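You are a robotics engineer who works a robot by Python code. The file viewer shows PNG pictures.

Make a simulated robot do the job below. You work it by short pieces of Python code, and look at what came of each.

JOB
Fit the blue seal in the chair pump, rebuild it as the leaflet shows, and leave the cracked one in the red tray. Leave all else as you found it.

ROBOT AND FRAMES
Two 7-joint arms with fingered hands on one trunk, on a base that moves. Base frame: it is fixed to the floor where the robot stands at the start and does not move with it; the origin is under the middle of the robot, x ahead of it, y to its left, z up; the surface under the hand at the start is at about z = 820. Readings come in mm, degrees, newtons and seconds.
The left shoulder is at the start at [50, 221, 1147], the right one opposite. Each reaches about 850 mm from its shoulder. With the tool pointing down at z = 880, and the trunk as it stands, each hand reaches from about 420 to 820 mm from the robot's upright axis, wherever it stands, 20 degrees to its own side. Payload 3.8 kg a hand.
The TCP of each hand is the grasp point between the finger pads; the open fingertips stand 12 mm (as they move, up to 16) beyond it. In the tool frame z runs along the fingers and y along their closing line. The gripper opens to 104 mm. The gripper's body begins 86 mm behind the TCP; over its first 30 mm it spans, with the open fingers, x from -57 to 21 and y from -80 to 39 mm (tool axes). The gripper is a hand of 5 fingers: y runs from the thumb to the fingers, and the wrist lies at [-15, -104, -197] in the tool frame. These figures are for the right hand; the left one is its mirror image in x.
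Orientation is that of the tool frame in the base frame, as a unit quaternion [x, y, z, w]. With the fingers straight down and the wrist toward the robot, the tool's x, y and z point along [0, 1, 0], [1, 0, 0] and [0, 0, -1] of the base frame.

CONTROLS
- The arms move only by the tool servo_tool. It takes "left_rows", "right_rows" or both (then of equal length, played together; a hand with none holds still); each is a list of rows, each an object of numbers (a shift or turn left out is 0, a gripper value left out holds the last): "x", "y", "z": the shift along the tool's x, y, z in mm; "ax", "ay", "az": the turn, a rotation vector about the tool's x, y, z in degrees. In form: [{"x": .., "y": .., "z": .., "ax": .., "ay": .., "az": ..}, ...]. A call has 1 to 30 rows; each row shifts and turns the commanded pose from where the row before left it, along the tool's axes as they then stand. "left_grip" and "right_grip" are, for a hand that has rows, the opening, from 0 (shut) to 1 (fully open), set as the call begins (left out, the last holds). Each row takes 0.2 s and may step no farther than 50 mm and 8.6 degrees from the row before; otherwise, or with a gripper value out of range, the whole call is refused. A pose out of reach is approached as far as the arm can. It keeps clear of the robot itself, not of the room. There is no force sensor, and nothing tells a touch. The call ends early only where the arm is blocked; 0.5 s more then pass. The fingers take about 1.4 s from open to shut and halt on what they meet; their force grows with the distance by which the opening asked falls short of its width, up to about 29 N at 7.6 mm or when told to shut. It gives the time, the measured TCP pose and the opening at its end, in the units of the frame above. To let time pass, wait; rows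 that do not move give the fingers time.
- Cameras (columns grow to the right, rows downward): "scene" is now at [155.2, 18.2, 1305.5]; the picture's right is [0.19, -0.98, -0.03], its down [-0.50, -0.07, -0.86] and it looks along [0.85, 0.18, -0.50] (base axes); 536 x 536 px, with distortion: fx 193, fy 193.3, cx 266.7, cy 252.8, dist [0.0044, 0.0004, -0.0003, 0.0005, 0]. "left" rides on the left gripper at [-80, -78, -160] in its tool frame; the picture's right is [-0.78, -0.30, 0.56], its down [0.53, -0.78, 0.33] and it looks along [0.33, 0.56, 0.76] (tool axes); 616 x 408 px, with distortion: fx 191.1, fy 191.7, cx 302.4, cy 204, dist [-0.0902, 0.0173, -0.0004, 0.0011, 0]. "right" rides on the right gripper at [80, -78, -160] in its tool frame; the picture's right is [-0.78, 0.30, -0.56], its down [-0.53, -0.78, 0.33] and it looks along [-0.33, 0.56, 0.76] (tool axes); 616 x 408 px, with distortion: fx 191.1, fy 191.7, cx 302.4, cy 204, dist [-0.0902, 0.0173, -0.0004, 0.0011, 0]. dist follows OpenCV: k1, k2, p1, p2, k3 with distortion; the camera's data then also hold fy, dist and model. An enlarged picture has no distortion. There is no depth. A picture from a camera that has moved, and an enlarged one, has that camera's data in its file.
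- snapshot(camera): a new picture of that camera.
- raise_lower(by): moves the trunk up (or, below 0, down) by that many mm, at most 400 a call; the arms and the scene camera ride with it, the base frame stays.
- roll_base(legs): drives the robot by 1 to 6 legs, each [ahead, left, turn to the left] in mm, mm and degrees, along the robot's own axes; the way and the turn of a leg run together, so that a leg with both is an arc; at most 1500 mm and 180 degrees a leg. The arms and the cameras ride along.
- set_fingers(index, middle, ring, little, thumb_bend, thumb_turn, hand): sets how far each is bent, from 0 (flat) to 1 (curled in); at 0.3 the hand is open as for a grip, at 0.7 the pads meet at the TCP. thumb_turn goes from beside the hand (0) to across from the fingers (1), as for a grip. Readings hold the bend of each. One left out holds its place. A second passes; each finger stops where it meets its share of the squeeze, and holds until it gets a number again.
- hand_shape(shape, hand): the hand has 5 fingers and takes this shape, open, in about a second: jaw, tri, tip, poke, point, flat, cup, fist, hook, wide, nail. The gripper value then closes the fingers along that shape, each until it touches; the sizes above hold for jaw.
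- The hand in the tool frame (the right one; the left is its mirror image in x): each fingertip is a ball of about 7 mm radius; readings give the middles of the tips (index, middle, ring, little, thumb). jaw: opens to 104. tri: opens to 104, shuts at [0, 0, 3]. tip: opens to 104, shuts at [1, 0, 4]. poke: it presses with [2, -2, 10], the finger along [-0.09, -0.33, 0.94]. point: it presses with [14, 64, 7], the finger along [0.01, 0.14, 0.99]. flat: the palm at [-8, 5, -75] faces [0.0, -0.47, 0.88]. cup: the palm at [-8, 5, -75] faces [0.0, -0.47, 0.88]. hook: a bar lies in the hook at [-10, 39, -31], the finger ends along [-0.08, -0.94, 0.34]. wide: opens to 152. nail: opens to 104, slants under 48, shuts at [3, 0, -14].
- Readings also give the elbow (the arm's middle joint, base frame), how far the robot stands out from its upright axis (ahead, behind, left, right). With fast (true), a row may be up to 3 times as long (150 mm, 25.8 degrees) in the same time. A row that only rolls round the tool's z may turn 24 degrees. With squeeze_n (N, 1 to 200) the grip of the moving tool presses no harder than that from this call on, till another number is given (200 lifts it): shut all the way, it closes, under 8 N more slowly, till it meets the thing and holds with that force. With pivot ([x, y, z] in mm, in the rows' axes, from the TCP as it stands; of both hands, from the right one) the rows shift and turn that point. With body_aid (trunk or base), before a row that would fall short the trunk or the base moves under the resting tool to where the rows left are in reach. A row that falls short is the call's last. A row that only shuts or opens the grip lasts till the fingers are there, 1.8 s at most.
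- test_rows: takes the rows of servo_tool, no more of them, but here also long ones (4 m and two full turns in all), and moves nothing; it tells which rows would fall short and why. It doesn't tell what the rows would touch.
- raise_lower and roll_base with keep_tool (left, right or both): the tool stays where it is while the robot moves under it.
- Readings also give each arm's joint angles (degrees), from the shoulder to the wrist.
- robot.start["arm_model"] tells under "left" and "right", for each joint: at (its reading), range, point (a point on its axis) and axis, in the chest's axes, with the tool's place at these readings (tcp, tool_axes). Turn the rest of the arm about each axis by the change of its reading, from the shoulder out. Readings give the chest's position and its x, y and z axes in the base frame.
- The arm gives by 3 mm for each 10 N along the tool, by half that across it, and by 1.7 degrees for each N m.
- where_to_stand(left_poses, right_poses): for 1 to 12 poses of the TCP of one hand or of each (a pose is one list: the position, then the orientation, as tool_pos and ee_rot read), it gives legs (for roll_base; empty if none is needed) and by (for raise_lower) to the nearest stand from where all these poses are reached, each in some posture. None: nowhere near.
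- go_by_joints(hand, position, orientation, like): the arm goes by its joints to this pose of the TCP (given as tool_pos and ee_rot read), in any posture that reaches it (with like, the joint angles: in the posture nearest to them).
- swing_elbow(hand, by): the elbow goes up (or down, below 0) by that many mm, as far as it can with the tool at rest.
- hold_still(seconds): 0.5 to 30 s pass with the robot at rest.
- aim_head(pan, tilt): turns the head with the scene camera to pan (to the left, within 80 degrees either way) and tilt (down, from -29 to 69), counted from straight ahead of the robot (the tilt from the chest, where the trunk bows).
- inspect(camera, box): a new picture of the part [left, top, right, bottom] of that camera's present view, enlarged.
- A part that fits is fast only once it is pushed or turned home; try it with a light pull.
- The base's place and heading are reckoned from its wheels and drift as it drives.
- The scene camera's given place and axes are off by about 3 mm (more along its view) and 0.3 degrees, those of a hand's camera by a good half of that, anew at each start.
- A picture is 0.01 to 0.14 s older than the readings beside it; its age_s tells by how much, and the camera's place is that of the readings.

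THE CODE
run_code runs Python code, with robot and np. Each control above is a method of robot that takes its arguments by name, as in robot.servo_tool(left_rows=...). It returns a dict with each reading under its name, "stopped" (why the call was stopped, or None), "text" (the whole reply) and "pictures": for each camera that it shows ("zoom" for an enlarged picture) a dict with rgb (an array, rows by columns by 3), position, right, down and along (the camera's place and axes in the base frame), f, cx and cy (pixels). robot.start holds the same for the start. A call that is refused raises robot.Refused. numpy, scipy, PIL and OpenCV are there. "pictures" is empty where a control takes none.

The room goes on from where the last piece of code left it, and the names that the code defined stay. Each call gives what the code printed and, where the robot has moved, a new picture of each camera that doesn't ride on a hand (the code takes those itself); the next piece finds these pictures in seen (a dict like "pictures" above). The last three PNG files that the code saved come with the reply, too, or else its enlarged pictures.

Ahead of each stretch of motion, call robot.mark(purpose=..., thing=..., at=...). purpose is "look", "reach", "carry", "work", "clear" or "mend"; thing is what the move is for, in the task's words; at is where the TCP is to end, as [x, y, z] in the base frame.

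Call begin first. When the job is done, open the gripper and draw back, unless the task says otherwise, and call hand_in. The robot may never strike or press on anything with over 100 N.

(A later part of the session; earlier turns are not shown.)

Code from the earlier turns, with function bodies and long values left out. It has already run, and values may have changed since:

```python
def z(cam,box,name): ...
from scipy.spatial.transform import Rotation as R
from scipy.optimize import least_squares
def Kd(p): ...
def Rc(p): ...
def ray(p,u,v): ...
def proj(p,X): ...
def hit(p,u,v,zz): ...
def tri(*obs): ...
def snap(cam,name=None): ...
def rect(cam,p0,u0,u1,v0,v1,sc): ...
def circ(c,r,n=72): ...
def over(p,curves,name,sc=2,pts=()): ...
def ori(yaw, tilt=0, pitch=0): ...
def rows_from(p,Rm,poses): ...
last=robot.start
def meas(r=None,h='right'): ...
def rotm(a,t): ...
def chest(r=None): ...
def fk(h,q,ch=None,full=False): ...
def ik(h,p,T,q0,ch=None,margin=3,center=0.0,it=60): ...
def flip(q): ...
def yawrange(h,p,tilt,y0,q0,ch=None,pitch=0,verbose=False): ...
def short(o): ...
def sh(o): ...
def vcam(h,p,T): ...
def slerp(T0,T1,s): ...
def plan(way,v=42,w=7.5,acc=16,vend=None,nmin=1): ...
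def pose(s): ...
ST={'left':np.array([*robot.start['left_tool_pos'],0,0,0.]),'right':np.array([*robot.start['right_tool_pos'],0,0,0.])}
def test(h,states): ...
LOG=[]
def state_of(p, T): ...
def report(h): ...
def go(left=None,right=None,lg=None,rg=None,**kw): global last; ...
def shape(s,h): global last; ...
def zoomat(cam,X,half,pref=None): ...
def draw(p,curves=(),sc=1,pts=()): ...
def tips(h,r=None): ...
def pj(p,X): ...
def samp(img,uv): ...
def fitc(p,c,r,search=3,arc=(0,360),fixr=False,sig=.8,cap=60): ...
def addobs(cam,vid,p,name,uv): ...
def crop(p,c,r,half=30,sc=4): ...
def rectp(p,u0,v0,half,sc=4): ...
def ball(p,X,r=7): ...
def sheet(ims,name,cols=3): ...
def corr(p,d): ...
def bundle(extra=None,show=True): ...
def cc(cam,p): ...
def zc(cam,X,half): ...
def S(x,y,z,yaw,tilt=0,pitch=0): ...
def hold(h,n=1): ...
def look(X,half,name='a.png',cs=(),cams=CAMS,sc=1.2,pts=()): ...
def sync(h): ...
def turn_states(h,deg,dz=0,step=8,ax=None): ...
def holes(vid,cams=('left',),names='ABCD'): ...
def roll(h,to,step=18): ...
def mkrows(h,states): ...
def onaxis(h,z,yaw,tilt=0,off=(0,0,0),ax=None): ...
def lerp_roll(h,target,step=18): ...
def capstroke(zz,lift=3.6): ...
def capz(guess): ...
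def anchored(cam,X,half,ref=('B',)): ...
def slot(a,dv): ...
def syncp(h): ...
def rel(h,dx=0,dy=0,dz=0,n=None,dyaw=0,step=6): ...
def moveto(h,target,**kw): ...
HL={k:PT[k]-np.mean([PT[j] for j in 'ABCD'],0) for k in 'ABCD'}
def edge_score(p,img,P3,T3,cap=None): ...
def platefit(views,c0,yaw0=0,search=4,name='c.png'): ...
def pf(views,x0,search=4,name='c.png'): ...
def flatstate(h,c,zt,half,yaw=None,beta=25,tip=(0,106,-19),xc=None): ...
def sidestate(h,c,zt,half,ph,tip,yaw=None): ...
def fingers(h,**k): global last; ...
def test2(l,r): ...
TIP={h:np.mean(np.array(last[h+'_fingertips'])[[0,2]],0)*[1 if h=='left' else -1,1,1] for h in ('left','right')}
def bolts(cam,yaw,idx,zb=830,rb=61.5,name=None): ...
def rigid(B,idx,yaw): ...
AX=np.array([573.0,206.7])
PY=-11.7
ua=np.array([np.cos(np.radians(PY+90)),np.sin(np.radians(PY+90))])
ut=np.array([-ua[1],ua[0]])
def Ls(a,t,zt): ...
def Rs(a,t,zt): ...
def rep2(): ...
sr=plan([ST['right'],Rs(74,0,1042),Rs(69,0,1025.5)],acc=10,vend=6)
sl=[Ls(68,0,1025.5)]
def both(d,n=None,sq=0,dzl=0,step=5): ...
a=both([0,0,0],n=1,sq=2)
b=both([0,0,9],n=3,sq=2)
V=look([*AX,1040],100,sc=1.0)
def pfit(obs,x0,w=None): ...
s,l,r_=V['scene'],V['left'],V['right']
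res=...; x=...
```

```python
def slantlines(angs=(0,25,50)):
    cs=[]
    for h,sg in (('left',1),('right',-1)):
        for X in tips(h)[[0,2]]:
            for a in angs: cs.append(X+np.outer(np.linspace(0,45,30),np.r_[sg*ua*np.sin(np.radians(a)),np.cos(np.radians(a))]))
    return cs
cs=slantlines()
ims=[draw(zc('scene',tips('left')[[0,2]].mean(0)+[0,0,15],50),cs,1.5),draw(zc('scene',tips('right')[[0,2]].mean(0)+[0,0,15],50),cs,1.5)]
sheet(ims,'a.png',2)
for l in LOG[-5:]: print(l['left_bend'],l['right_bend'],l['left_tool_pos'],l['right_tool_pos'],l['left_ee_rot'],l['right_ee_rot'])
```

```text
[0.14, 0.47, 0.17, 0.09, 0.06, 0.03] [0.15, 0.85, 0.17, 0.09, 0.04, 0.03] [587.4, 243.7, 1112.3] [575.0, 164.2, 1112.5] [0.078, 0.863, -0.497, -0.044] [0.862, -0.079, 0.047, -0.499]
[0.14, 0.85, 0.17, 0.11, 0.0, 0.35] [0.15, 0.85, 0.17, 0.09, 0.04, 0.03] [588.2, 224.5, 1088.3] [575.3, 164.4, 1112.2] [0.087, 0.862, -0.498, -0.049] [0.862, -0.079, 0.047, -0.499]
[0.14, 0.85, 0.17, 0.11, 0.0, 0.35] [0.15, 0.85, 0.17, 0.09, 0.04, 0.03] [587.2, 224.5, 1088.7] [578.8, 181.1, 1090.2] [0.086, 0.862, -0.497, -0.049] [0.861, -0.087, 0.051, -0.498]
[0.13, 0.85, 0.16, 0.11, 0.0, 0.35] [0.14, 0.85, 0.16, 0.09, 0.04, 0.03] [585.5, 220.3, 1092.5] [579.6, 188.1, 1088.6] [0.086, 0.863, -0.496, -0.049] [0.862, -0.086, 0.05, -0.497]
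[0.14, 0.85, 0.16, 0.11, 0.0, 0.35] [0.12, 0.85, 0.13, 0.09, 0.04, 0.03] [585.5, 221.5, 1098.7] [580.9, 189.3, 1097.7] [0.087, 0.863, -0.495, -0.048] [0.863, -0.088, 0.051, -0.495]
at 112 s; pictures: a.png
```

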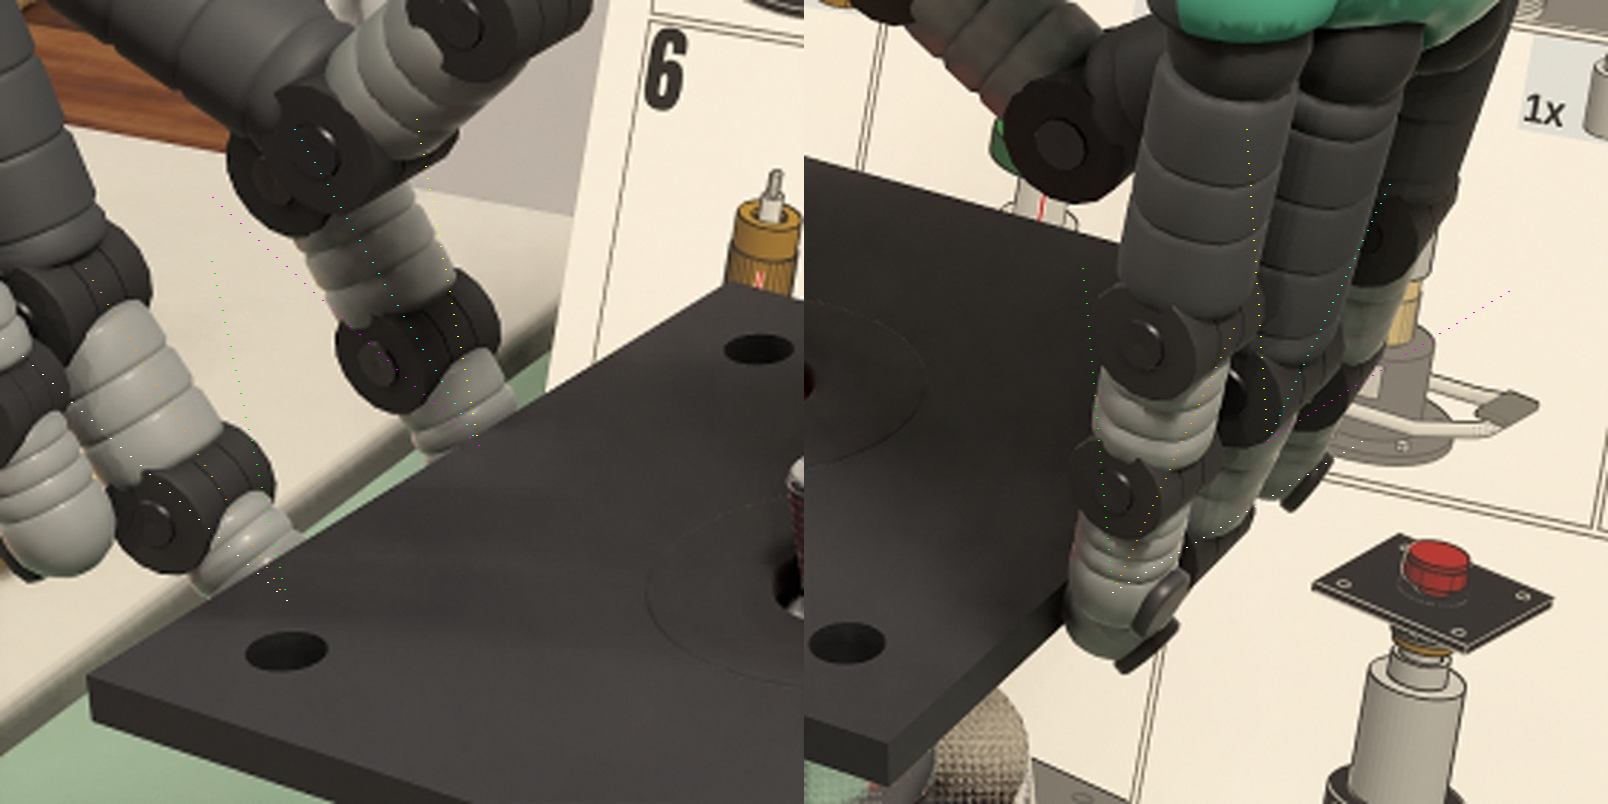

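```python
robot.mark(purpose='mend',thing='seat plate',at=list(sidestate('left',AX,1027,54,70,TIP['left'])[:3]))
def Ls(a,t,zt,ph=70,c=None): return sidestate('left',(AX if c is None else c)+ut*t,zt,a,ph,TIP['left'])
def Rs(a,t,zt,ph=70,c=None): return sidestate('right',(AX if c is None else c)+ut*t,zt,a,ph,TIP['right'])
seq=[(60,0,1030,60),(62,0,1026,61),(67,0,1025.5,64),(69,0,1026,67),(69,0,1026.5,70)]
print(test2([Ls(*s) for s in seq+[(53,0,1027),(53,0,1085)]],[Rs(*s) for s in seq+[(53,0,1027),(53,0,1085)]])[:200])
go(left=[Ls(*s) for s in seq],right=[Rs(*s) for s in seq]);rep2()
V=look([*AX,1035],100,sc=1.0,cams=['scene'])
print(pf([(V['scene'],'ABD')],[*AX,1035.2,0,0,0],5))
```

```text
every row is in reach
left fingertips at the last pose, as now bent (base frame): [[601.0, 256.0, 1087.0], [581.0, 245.0, 1182.0], [561.0, 263.0, 1088.0], [547.0, 283.0, 1104.0], [675.0, 224.0, 1235.0
left t 113.3 pos [ 588.7  239.1 1100.8] err [-1.4  0.7  2.9] rot err [-0.1 -0.2  0.2] w 153.0 q [ 116.   42. -105.   49.  135.  -99.   89.] stopped None
right t 113.3 pos [ 576.   168.9 1096. ] err [ 0.4 -0.8 -1. ] rot err [-0.   0.2  0.2] w 162.0 q [108.   8. -85.  66. -72.  69. -21.] stopped None
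left tips a [69.5 69.6] t [-17.8  21.2] z [1028.8 1029. ] tool [-8.9, 79.5, -7.9] [30.1, 79.3, -8.2]
right tips a [-71.9 -65.9] t [-19.5  19.8] z [1024.  1028.3] tool [9.0, 79.8, -8.7] [-30.3, 73.8, -4.3]
(array([ 572.9,  207.4, 1035.1,    0. ,    0.1,    0.4]), array([ 0.,  0., -0., -0.,  0.,  0.]))
at 113 s; pictures: scene, a.png, c.png
```

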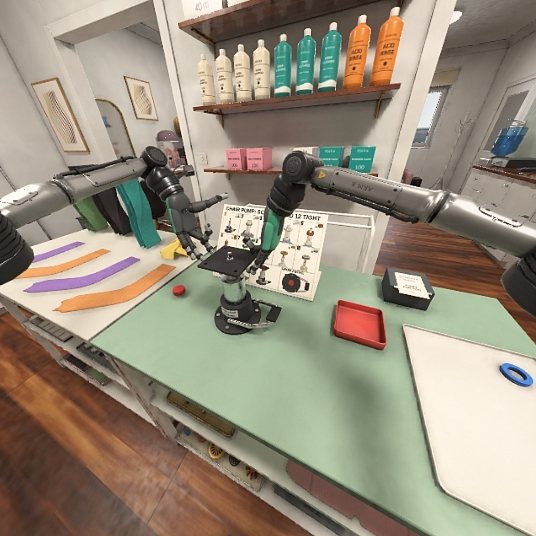

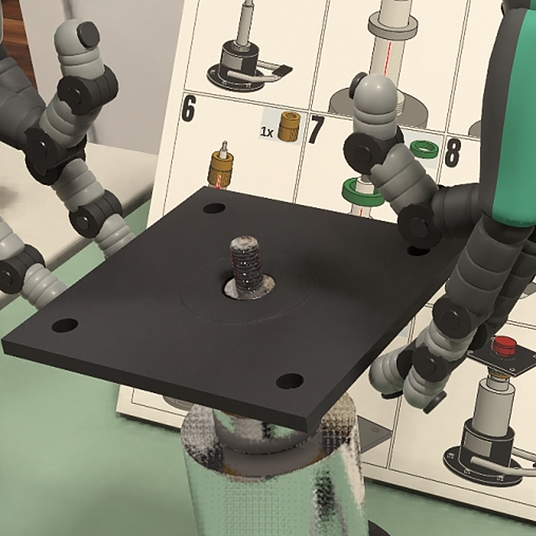

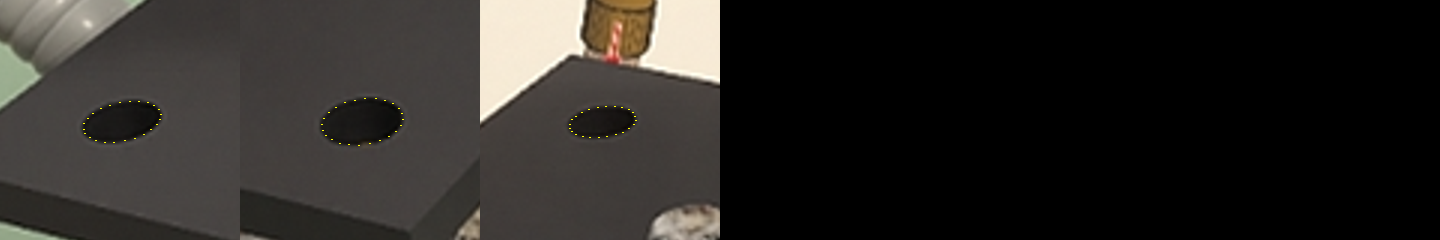

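```python
A_=[66,62,58,55,53.5]
go(left=[Ls(a,0,z_) for a,z_ in zip(A_,[1024.5,1024,1024,1024,1024])],right=[Rs(a,0,z_) for a,z_ in zip(A_,[1026.5,1026.5,1027,1027,1027])]);rep2()
print(last['left_bend'],last['right_bend'])
V=look([*AX,1035],100,sc=1.0)
print(pf([(V['scene'],'ABD')],[*AX,1035.2,0,0,0],5))
```

```text
left t 114.8 pos [ 587.4  227.1 1095.6] err [0.5 3.9 0.2] rot err [ 0.8 -0.1  0.1] w 153.3 q [ 117.   42. -105.   52.  135.  -97.   91.] stopped None
right t 114.8 pos [ 580.2  178.8 1094.4] err [ 1.5 -6.1 -3.1] rot err [-1.2  0.3  0. ] w 162.0 q [108.   5. -85.  62. -73.  70. -22.] stopped None
left tips a [59.8 54.7] t [-17.6  20.5] z [1023.3 1027.9] tool [-7.8, 80.7, -8.8] [30.3, 74.6, -5.7]
right tips a [-62.8 -61.2] t [-21.7  19.7] z [1023.2 1023.6] tool [9.0, 79.8, -8.7] [-32.4, 78.8, -7.3]
[0.15, 0.85, 0.19, 0.11, 0.0, 0.35] [0.13, 0.85, 0.17, 0.09, 0.04, 0.03]
(array([ 569.5,  204.3, 1040. ,   -0. ,    1.4,    1.3]), array([-0., -0., -0., -0., -0.,  0.]))
at 115 s; pictures: scene, a.png, c.png
```

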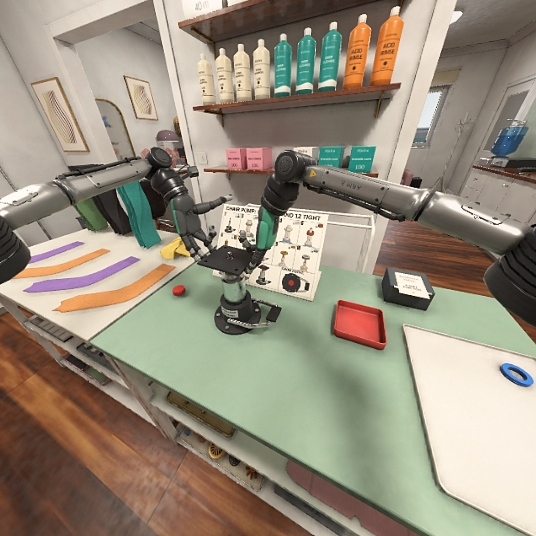

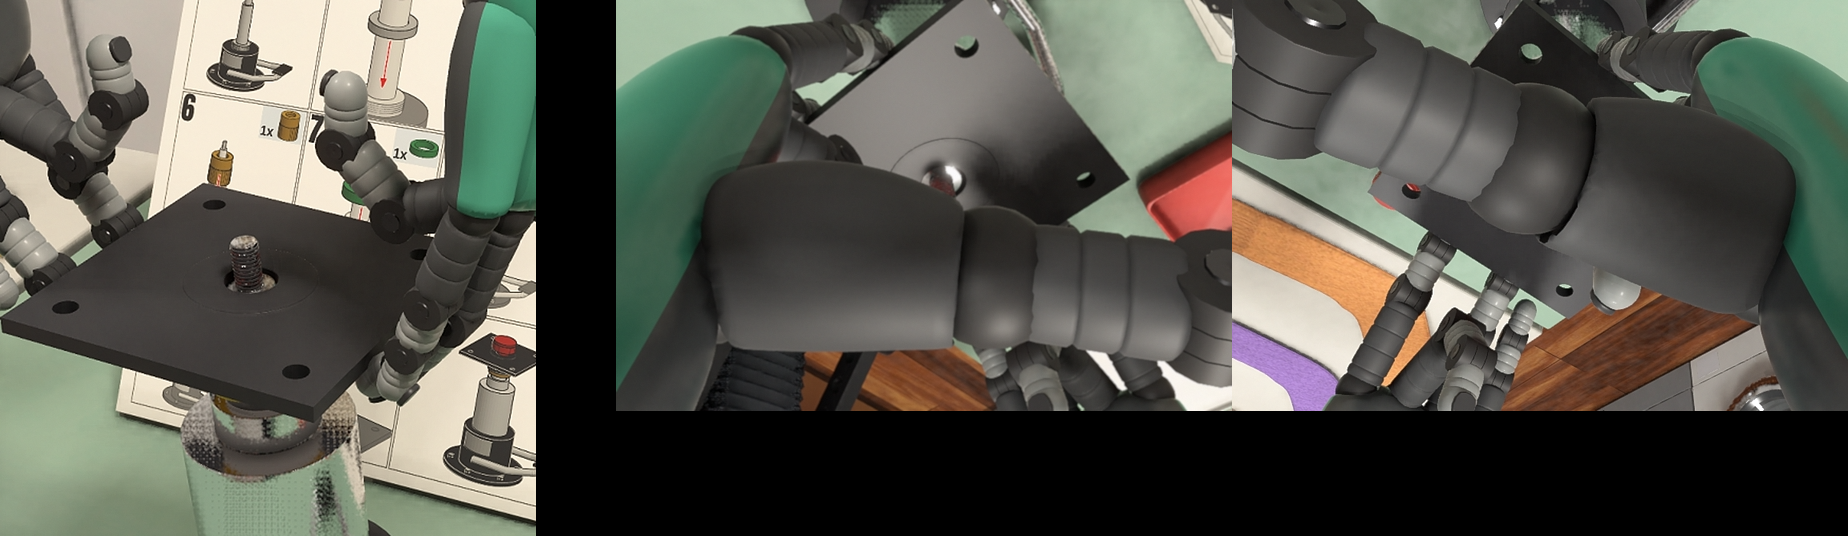

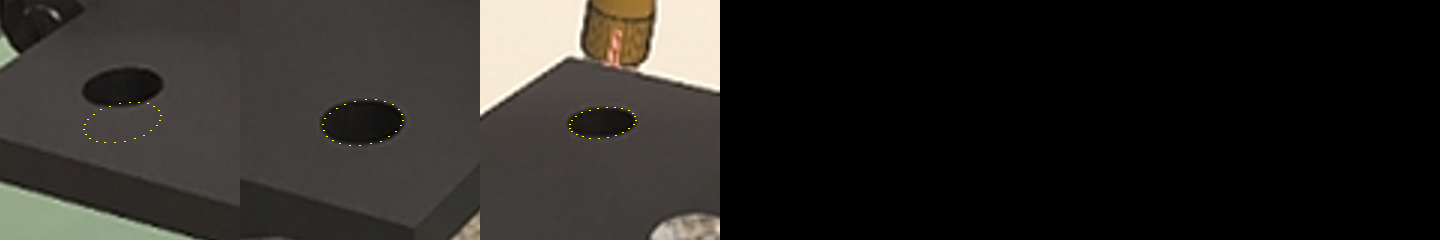

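```python
def refine(obs,x,search=1.5):
    M=R.from_rotvec(np.radians(x[3:])).as_matrix();out=[]
    for p,k,uv in obs:
        X=x[:3]+M@HL[k];X0=hit(p,*uv,X[2]);c,_,_=fitc(p,X0,4.3,search=search,fixr=True);out.append((p,k,pj(p,c)))
    return out
def tiltrep(x):
    fw=np.r_[-ut,0];print('centre',x[:3],'left up %.1f near up %.1f yaw %.1f'%(x[3:]@fw,x[3:]@np.r_[ua,0],x[5]-12.9))
s,l,r_=V['scene'],V['left'],V['right']
ob=[(s,'A',(65,307)),(s,'B',(296,372)),(s,'D',(214,204)),(l,'D',(350,46)),(l,'C',(469,179)),(r_,'C',(299,52)),(r_,'D',(179,190)),(r_,'A',(332,290))]
x,res=pfit(ob,[*AX,1040,0,0,0]);print(x,res);tiltrep(x)
def pfit_s(obs,x0):
    # scene only, centre kept near the axis
    def f(x):
        M=R.from_rotvec(np.radians(x[3:])).as_matrix()
        return np.r_[np.concatenate([(pj(p,x[:3]+M@HL[k])-uv)*np.linalg.norm(x[:3]-p['position'])/p['f'] for p,k,uv in obs])/.15,(x[:2]-AX)/1.]
    o=least_squares(f,x0);return o.x,o.fun
x2,res=pfit_s(refine(ob[:3],x),x);print(res);tiltrep(x2)
```

```text
[ 573.1  206.  1037.8    3.8    3.     1.4] [-0.3 -0.2 -0.1 -0.1 -0.4 -0.5  1.  -1.1  1.4 -0.8  1.2  0.3  1.4  0.1  1.5 -0.4]
centre [ 573.1  206.  1037.8] left up 3.2 near up 3.7 yaw -11.5
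[-0.2  0.   0.1  0.   0.1  0.   0.6 -0.6]
centre [ 573.6  206.1 1037.3] left up 2.8 near up 3.9 yaw -11.6
at 115 s; pictures: none, as the robot has not moved
```

```python
def st_of(p,T,s0):
    a=least_squares(lambda a:R.from_matrix(ori(*a).T@T).as_rotvec(),s0[3:6]).x
    return np.r_[p,a]
def xform(s,c,rv,d):
    p,T=pose(s);M=R.from_rotvec(np.radians(rv)).as_matrix()
    return st_of(np.array(c)+M@(p-c)+d,M@T,s)
def both_x(c,rv,d,n,rot_n=None):
    rot_n=rot_n or n
    return {h:[xform(ST[h],np.array(c,float),np.array(rv,float)*min(1,(i+1)/rot_n),np.array(d,float)*(i+1)/n) for i in range(n)] for h in ('left','right')}
robot.mark(purpose='carry',thing='seat plate',at=[*(AX+ut*160+ua*15),890])
go(**both_x(x[:3],[-3.6,-3.0,0],[0,0,8],3,2));rep2()
V=look([*AX,1042],100,sc=1.0)
V2=look([*AX,1025],45,'b.png',cams=['scene'],sc=1.5)
```

```text
left t 115.9 pos [ 585.3  229.6 1102.9] err [1.4 2.8 0. ] rot err [ 0.8 -0.1  0.5] w 153.4 q [ 116.   46. -103.   56.  136.  -94.   91.] stopped None
right t 115.9 pos [ 575.5  187.4 1101.2] err [-0.  -1.3 -5.7] rot err [-0.6  0.2  0. ] w 163.3 q [110.   4. -86.  63. -75.  71. -20.] stopped None
left tips a [56.2 52.7] t [-17.5  20.3] z [1031.2 1031.8] tool [-5.9, 78.3, -7.5] [31.9, 74.5, -5.5]
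right tips a [-63.6 -59.3] t [-20.4  22.6] z [1029.8 1029.1] tool [9.4, 84.2, -12.6] [-33.5, 80.6, -9.3]
at 117 s; pictures: scene, a.png, b.png
```

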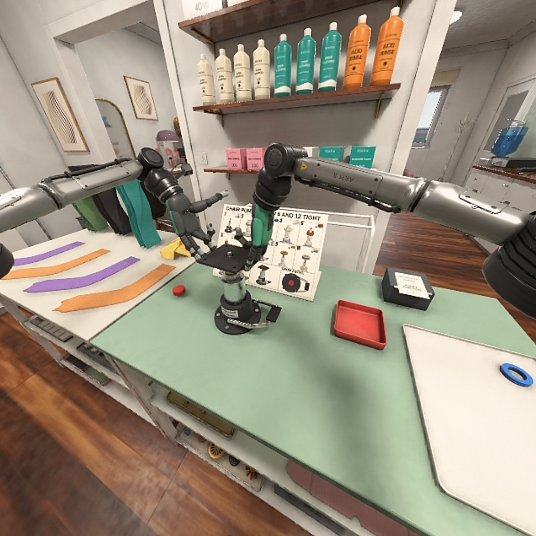

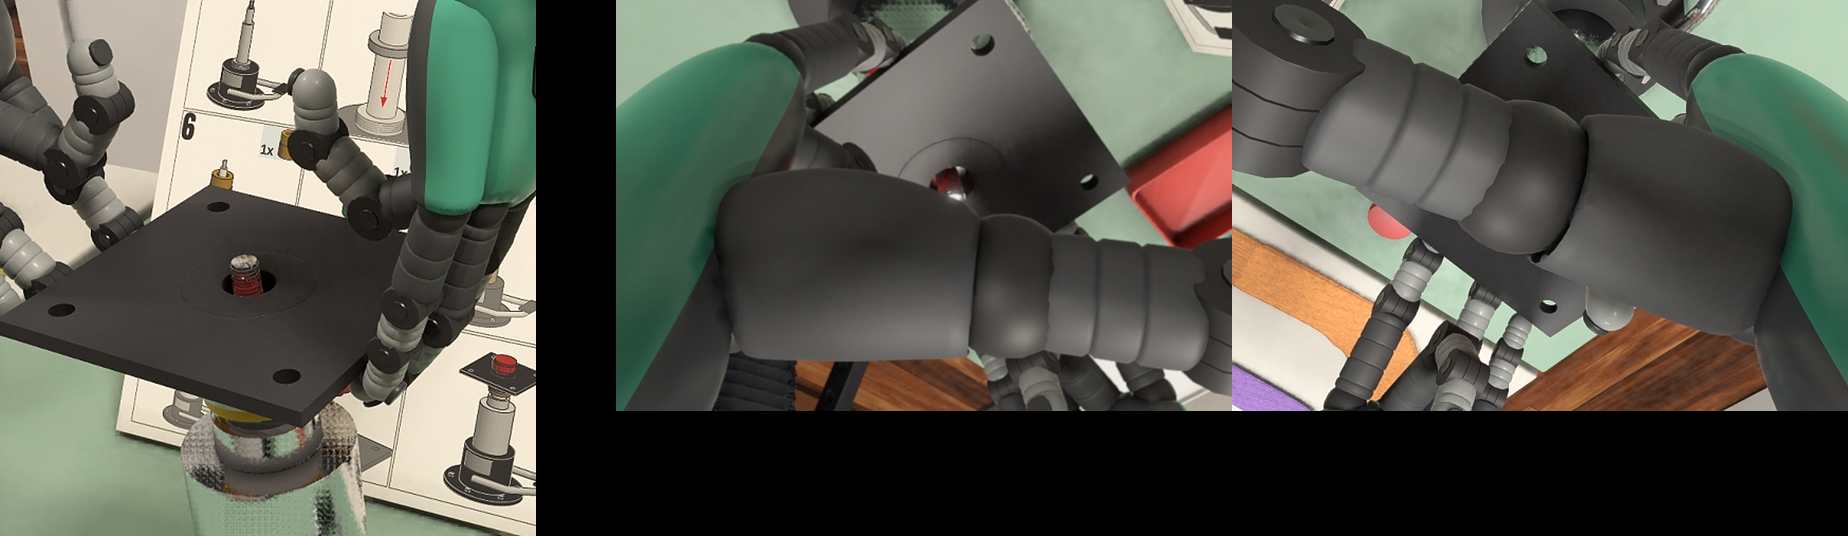

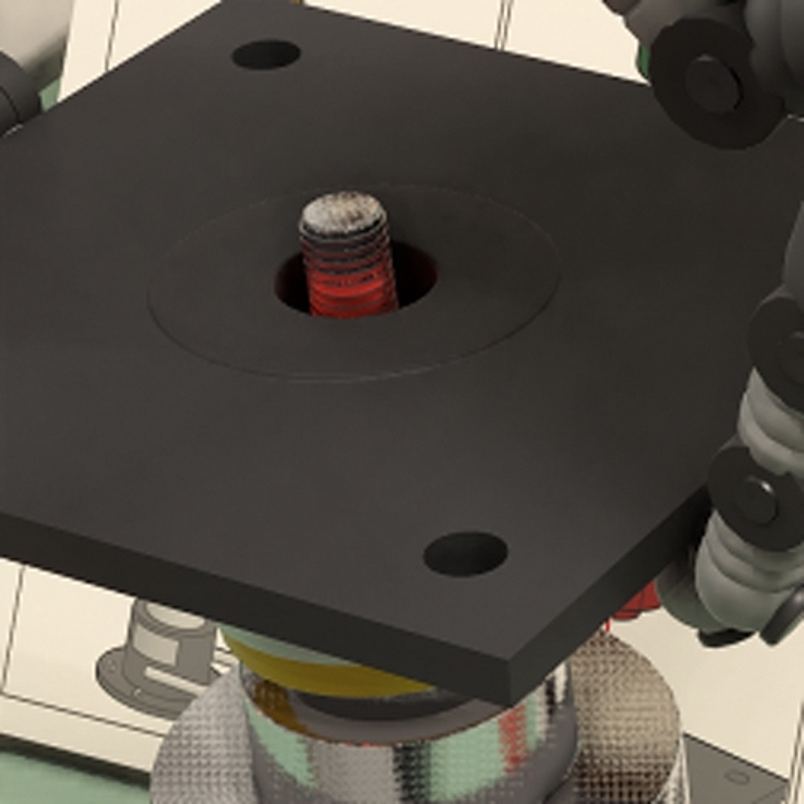

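```python
s,l,r_=V['scene'],V['left'],V['right']
ob=[(s,'A',(61,310)),(s,'B',(287,376)),(s,'D',(218,207)),(l,'D',(366,43)),(l,'C',(473,181)),(r_,'C',(304,55)),(r_,'A',(316,306))]
x,res=pfit(ob,[*AX,1044,0,0,0]);print(res);tiltrep(x)
x2,res=pfit_s(refine(ob[:3],x),x);print(res);tiltrep(x2)
print(last['left_bend'],last['right_bend'])
```

```text
[-0.1 -0.  -1.3 -0.2  0.2 -0.5 -0.2  0.   0.3 -0.6  0.2 -0.2  2.9 -0.4]
centre [ 574.   206.8 1044. ] left up 1.7 near up 2.3 yaw -14.3
[ 0.1 -0.  -0.1  0.  -0.1  0.   0.2 -0.6]
centre [ 573.2  206.1 1044.2] left up 2.2 near up 2.8 yaw -13.7
[0.15, 0.85, 0.19, 0.11, 0.0, 0.35] [0.11, 0.85, 0.15, 0.09, 0.04, 0.03]
at 117 s; pictures: none, as the robot has not moved
```

```python
xc=np.array([*AX,1044.])
st=both_x(xc,[-1.3,-1.2,0],[0,0,38],9,2)
go(**st);rep2()
V=look([*AX,1070],100,sc=1.0)
V2=look([*AX,1030],50,'b.png',cams=['scene'],sc=1.5,cs=[circ([*AX,1015.5],22),circ([*AX,1003.5],22),circ([*AX,1035],9)])
```

```text
left t 120.1 pos [ 580.6  227.9 1143.6] err [-2.1 -0.2  3. ] rot err [-0.1  0.1  0.2] w 156.9 q [ 118.   45. -100.   54.  137.  -97.   92.] stopped None
right t 120.1 pos [ 573.4  188.7 1145.3] err [-0.8 -1.4 -0.1] rot err [ 0.   0.  -0.3] w 160.2 q [114.   1. -84.  59. -74.  74. -20.] stopped None
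left tips a [65.1 49.7] t [-27.8  22.7] z [1063.1 1067.8] tool [-17.8, 90.9, -18.4] [32.2, 78.0, -6.4]
right tips a [-64.9 -52. ] t [-20.2  22.4] z [1078.4 1079.9] tool [10.2, 81.4, -15.6] [-32.1, 71.4, -6.0]
at 120 s; pictures: scene, a.png, b.png
```

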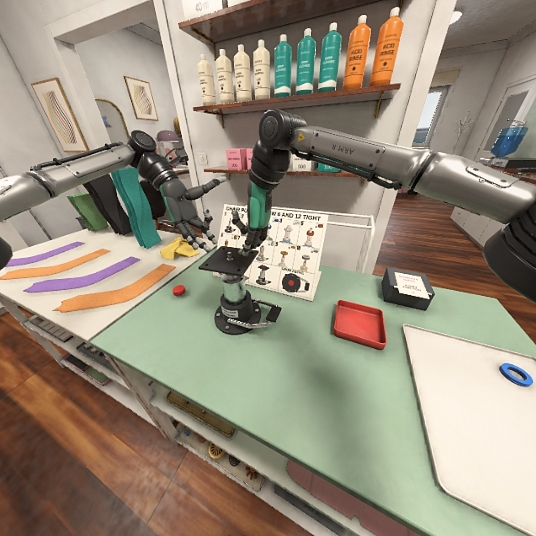

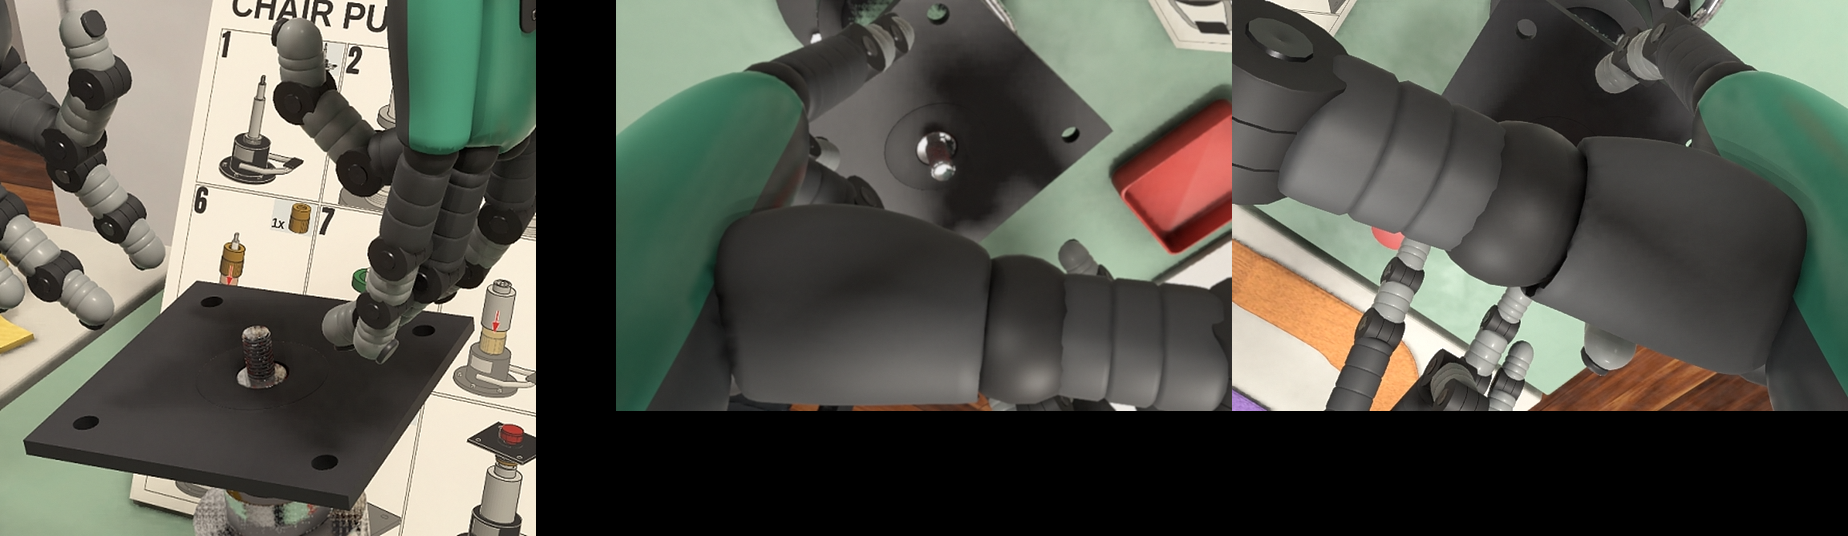

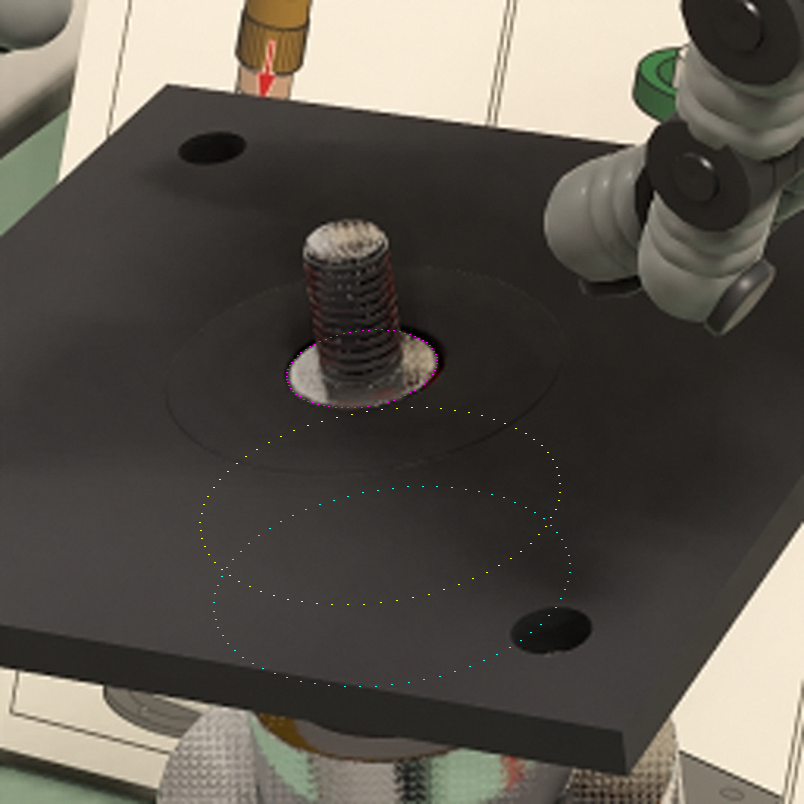

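```python
def chestrel(l,h):
    cp,cR=chest(l);return cR.T@(np.array(l[h+'_tool_pos'])-cp)
for l in LOG[-14:]:
    cR=np.array(l['chest axes']);print(l['t'],l['chest position'],'pitch %.2f roll %.2f'%(np.degrees(np.arcsin(-cR[0][2])),np.degrees(cR[1][2])),l['left_tool_pos'],l['right_tool_pos'],l['left_bend'][:3:2],l['right_bend'][:3:2])
print(pf([(V['scene'],'ABCD')],[*AX,1035.2,0,0,5],7))
B=bolts('scene',-11.7,[2,3,5],zb=831);print(rigid(B,[2,3,5],-11))
```

```text
84.9 [12.0, 0.9, 1149.1] pitch 8.27 roll 0.00 [573.6, 204.7, 1024.4] [590.3, -110.0, 1011.4] [0.19, 0.18] [0.3, 0.3]
86.8 [11.6, 1.2, 1149.1] pitch 8.24 roll -0.01 [573.2, 206.2, 1025.5] [590.0, -109.7, 1011.6] [0.26, 0.26] [0.3, 0.3]
87.9 [12.6, 0.5, 1150.5] pitch 8.31 roll -0.01 [573.5, 205.7, 1031.2] [590.7, -110.0, 1011.4] [0.26, 0.26] [0.3, 0.3]
89.0 [15.5, 0.2, 1149.4] pitch 8.47 roll 0.01 [583.8, 203.8, 1049.6] [593.8, -110.1, 1008.9] [0.37, 0.36] [0.3, 0.3]
91.0 [11.1, 0.3, 1150.3] pitch 8.27 roll 0.00 [575.7, 203.5, 1046.8] [590.4, -109.7, 1011.0] [0.14, 0.13] [0.3, 0.3]
102.4 [11.7, 0.1, 1150.4] pitch 8.28 roll -0.01 [587.4, 243.7, 1112.3] [575.0, 164.2, 1112.5] [0.14, 0.17] [0.15, 0.17]
107.4 [10.0, -0.3, 1153.0] pitch 8.09 roll -0.02 [588.2, 224.5, 1088.3] [575.3, 164.4, 1112.2] [0.14, 0.17] [0.15, 0.17]
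108.8 [10.8, 0.1, 1153.1] pitch 8.04 roll -0.01 [587.2, 224.5, 1088.7] [578.8, 181.1, 1090.2] [0.14, 0.17] [0.15, 0.17]
110.1 [12.6, 1.3, 1151.0] pitch 8.20 roll -0.03 [585.5, 220.3, 1092.5] [579.6, 188.1, 1088.6] [0.13, 0.16] [0.14, 0.16]
111.7 [13.1, 1.3, 1151.7] pitch 8.24 roll -0.05 [585.5, 221.5, 1098.7] [580.9, 189.3, 1097.7] [0.14, 0.16] [0.12, 0.13]
113.3 [10.6, -0.2, 1155.0] pitch 7.90 roll -0.01 [588.7, 239.1, 1100.8] [576.0, 168.9, 1096.0] [0.15, 0.16] [0.15, 0.19]
114.8 [11.1, -0.2, 1154.9] pitch 7.94 roll -0.01 [587.4, 227.1, 1095.6] [580.2, 178.8, 1094.4] [0.15, 0.19] [0.13, 0.17]
115.9 [11.7, 0.3, 1156.0] pitch 7.96 roll -0.03 [585.3, 229.6, 1102.9] [575.5, 187.4, 1101.2] [0.15, 0.19] [0.11, 0.15]
120.1 [10.5, -0.3, 1156.1] pitch 7.87 roll -0.01 [580.6, 227.9, 1143.6] [573.4, 188.7, 1145.3] [0.04, 0.17] [0.14, 0.22]
(array([ 573.5,  206.5, 1035.1,    0.1,    0.1,    6.7]), array([ 0.,  0., -0., -0.,  0.,  0., -0., -0.]))
(array([572.8, 206.9, -11.8,  62.4]), array([ 0.1, -0.1, -0.1,  0.1,  0.1,  0. ]))
at 120 s; pictures: c.png
```

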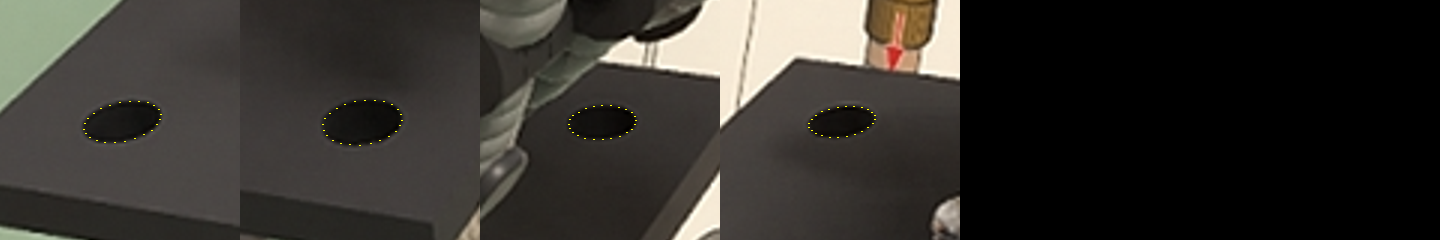

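```python
ST['left'][:3]+=[-1.6,0.2,2.8];ST['right'][:3]+=[-0.3,-1,-0.4]
def setPY(y):
    global PY,ua,ut
    PY=y;ua=np.array([np.cos(np.radians(PY+90)),np.sin(np.radians(PY+90))]);ut=np.array([-ua[1],ua[0]])
setPY(-6.2)
PH=52
def pin(h,c,a,zt,ph=PH,y=21,yaw=None): return sidestate(h,c,zt,a,ph,(0.5,y,4),yaw)
cP=AX+np.array([-151.8,31.4])
way={h:[pin(h,AX,112,1030),pin(h,AX,85,1016.5),pin(h,AX,53,1016.5),pin(h,AX,53,1060),pin(h,AX+(cP-AX)*.5,53,1060),pin(h,cP,53,950),pin(h,cP,53,827)] for h in ('left','right')}
for w in way['left']: print(w)
print(test2(way['left'],way['right']))
```

```text
[ 584.5  308.3 1049.    83.8    0.    52. ]
[ 581.6  281.4 1035.5   83.8    0.    52. ]
[ 578.2  249.6 1035.5   83.8    0.    52. ]
[ 578.2  249.6 1079.    83.8    0.    52. ]
[ 502.3  265.3 1079.    83.8    0.    52. ]
[426.4 281.  969.   83.8   0.   52. ]
[426.4 281.  846.   83.8   0.   52. ]
every row is in reach
left fingertips at the last pose, as now bent (base frame): [[452.0, 348.0, 785.0], [419.0, 295.0, 874.0], [400.0, 336.0, 788.0], [384.0, 352.0, 809.0], [513.0, 266.0, 924.0]]
right fingertips at the last pose, as now bent (base frame): [[420.0, 133.0, 791.0], [406.0, 183.0, 874.0], [379.0, 152.0, 794.0], [360.0, 135.0, 809.0], [519.0, 142.0, 935.0]]
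at 120 s; pictures: scene
```

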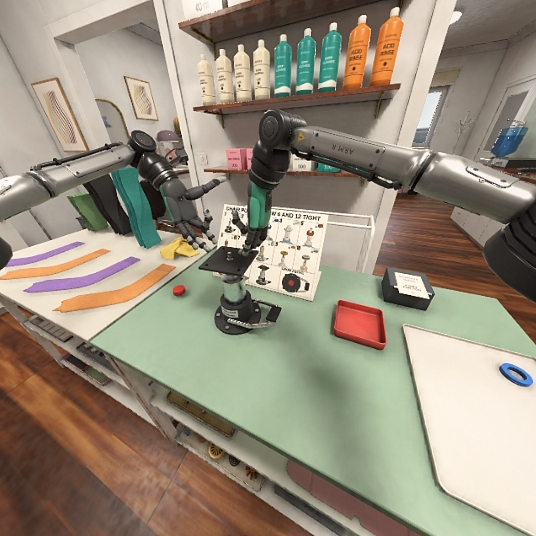

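```python
robot.mark(purpose='mend',thing='seat plate',at=list(way['left'][2][:3]))
go(**{h:plan([ST[h],way[h][0]]) for h in way})
shape('tri','left');shape('tri','right')
go(**{h:plan([ST[h],way[h][1]],v=8,acc=5) for h in way},lg=0.27,rg=0.27)
def rep3(c=None):
    c=AX if c is None else c
    for h in ('left','right'):
        t=tips(h)[[0,1,4]]; print(h,'tips a',(t[:,:2]-c)@ua,'t',(t[:,:2]-c)@ut,'z',t[:,2],'w',last[h+'_gripper_width'])
rep3()
V=look([*AX,1030],110,sc=1.0)
```

```text
left t 121.9 pos [ 586.2  307.9 1049.7] err [ 1.7 -0.4  0.7] rot err [ 0.1  0.2 -0. ] w 156.9 q [ 118.   49. -108.   59.  118.  -94.   94.] stopped None
right t 121.9 pos [ 563.6  105.7 1050.1] err [1.1 0.7 1.1] rot err [-0.1  0.  -0.2] w 160.2 q [110.   9. -90.  66. -74.  84. -26.] stopped None
tri [[-8.9, 59.8, 2.9], [8.9, 57.5, 4.8], [25.1, -6.5, -52.2], [37.0, -9.1, -55.7], [-4.8, -60.4, 2.2]] [0.29, 0.32, 0.93, 0.92, 0.3, 0.95] 104.0
tri [[9.2, 59.9, 2.0], [-9.5, 56.8, 4.2], [-24.5, -7.0, -50.7], [-39.7, -9.1, -55.6], [5.9, -60.8, 0.9]] [0.29, 0.32, 0.93, 0.92, 0.35, 0.93] 94.7
left t 125.4 pos [ 582.1  280.5 1035.5] err [ 0.5 -0.9 -0. ] rot err [0.1 0.1 0. ] w 27.4 q [ 120.   49. -111.   65.  120.  -91.   98.] stopped None
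right t 125.4 pos [ 565.4  132.5 1036.6] err [0.  0.6 1.1] rot err [ 0.1  0.1 -0.3] w 28.0 q [109.   4. -90.  60. -74.  83. -27.] stopped None
left tips a [83.6 83.  63.2] t [-8.7  7.9 -2.1] z [1019.7 1018.4 1047.2] w 27.4
right tips a [-84.  -84.4 -57.8] t [-9.9  8.  -1.6] z [1018.8 1017.6 1052.6] w 28.0
at 125 s; pictures: scene, a.png
```

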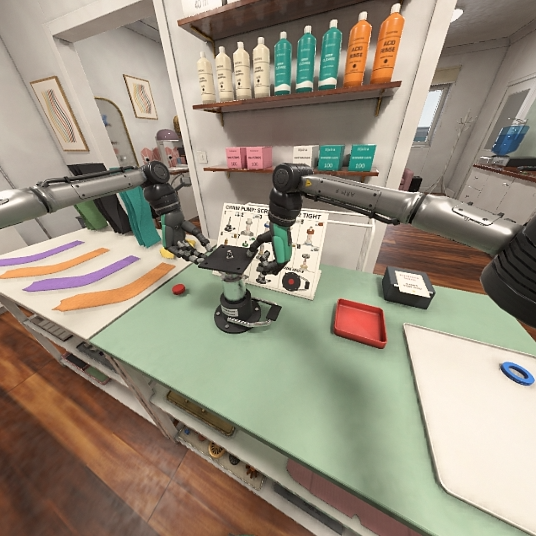

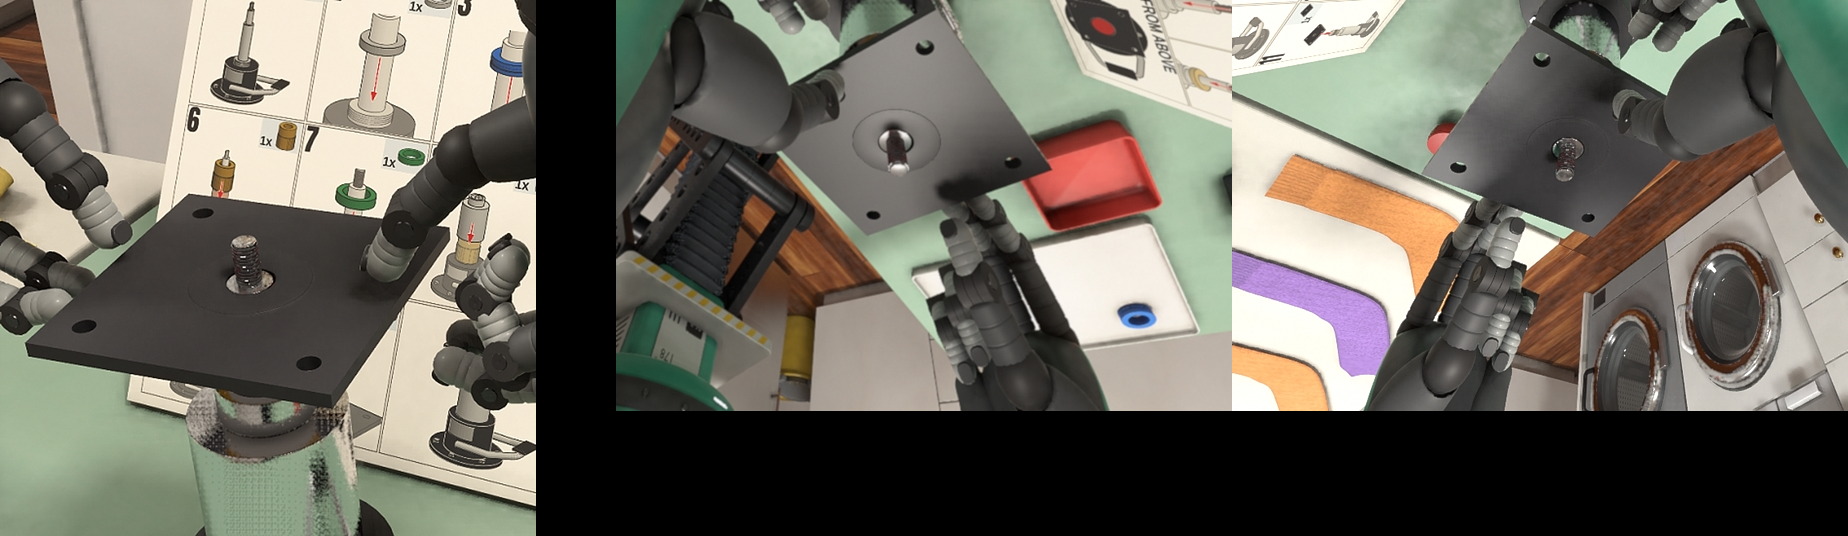

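```python
def toolpts(h,P):
    p,T=meas(last,h);return p+np.array(P,float)@T.T
def plate_outline(c,yaw,dz=0):
    M=R.from_euler('z',yaw,degrees=True).as_matrix();k=np.array([[60,60,0],[-60,60,0],[-60,-60,0],[60,-60,0],[60,60,0.]])
    return np.concatenate([np.linspace(k[i],k[i+1],60) for i in range(4)])@M.T+np.r_[c[:2],c[2]+dz]
pr=meas(last,'right')[0];pl=meas(last,'left')[0]
cs=[plate_outline(np.r_[AX-30*ua,1035.2],PY),plate_outline(np.r_[AX-30*ua,1029.2],PY)]
vs=zc('scene',pr+np.r_[-ua*15,0],50);vl=zc('left',pr+np.r_[-ua*15,0],50)
cs2=[plate_outline(np.r_[AX+30*ua,1035.2],PY),plate_outline(np.r_[AX+30*ua,1029.2],PY)]
vs2=zc('scene',pl+np.r_[ua*15,0],50);vr2=zc('right',pl+np.r_[ua*15,0],50)
sheet([draw(vs,cs,1.5,tips('right')),draw(vl,cs,1.5,tips('right')),draw(vs2,cs2,1.5,tips('left')),draw(vr2,cs2,1.5,tips('left'))],'a.png',2)
```

```text
at 125 s; pictures: a.png
```

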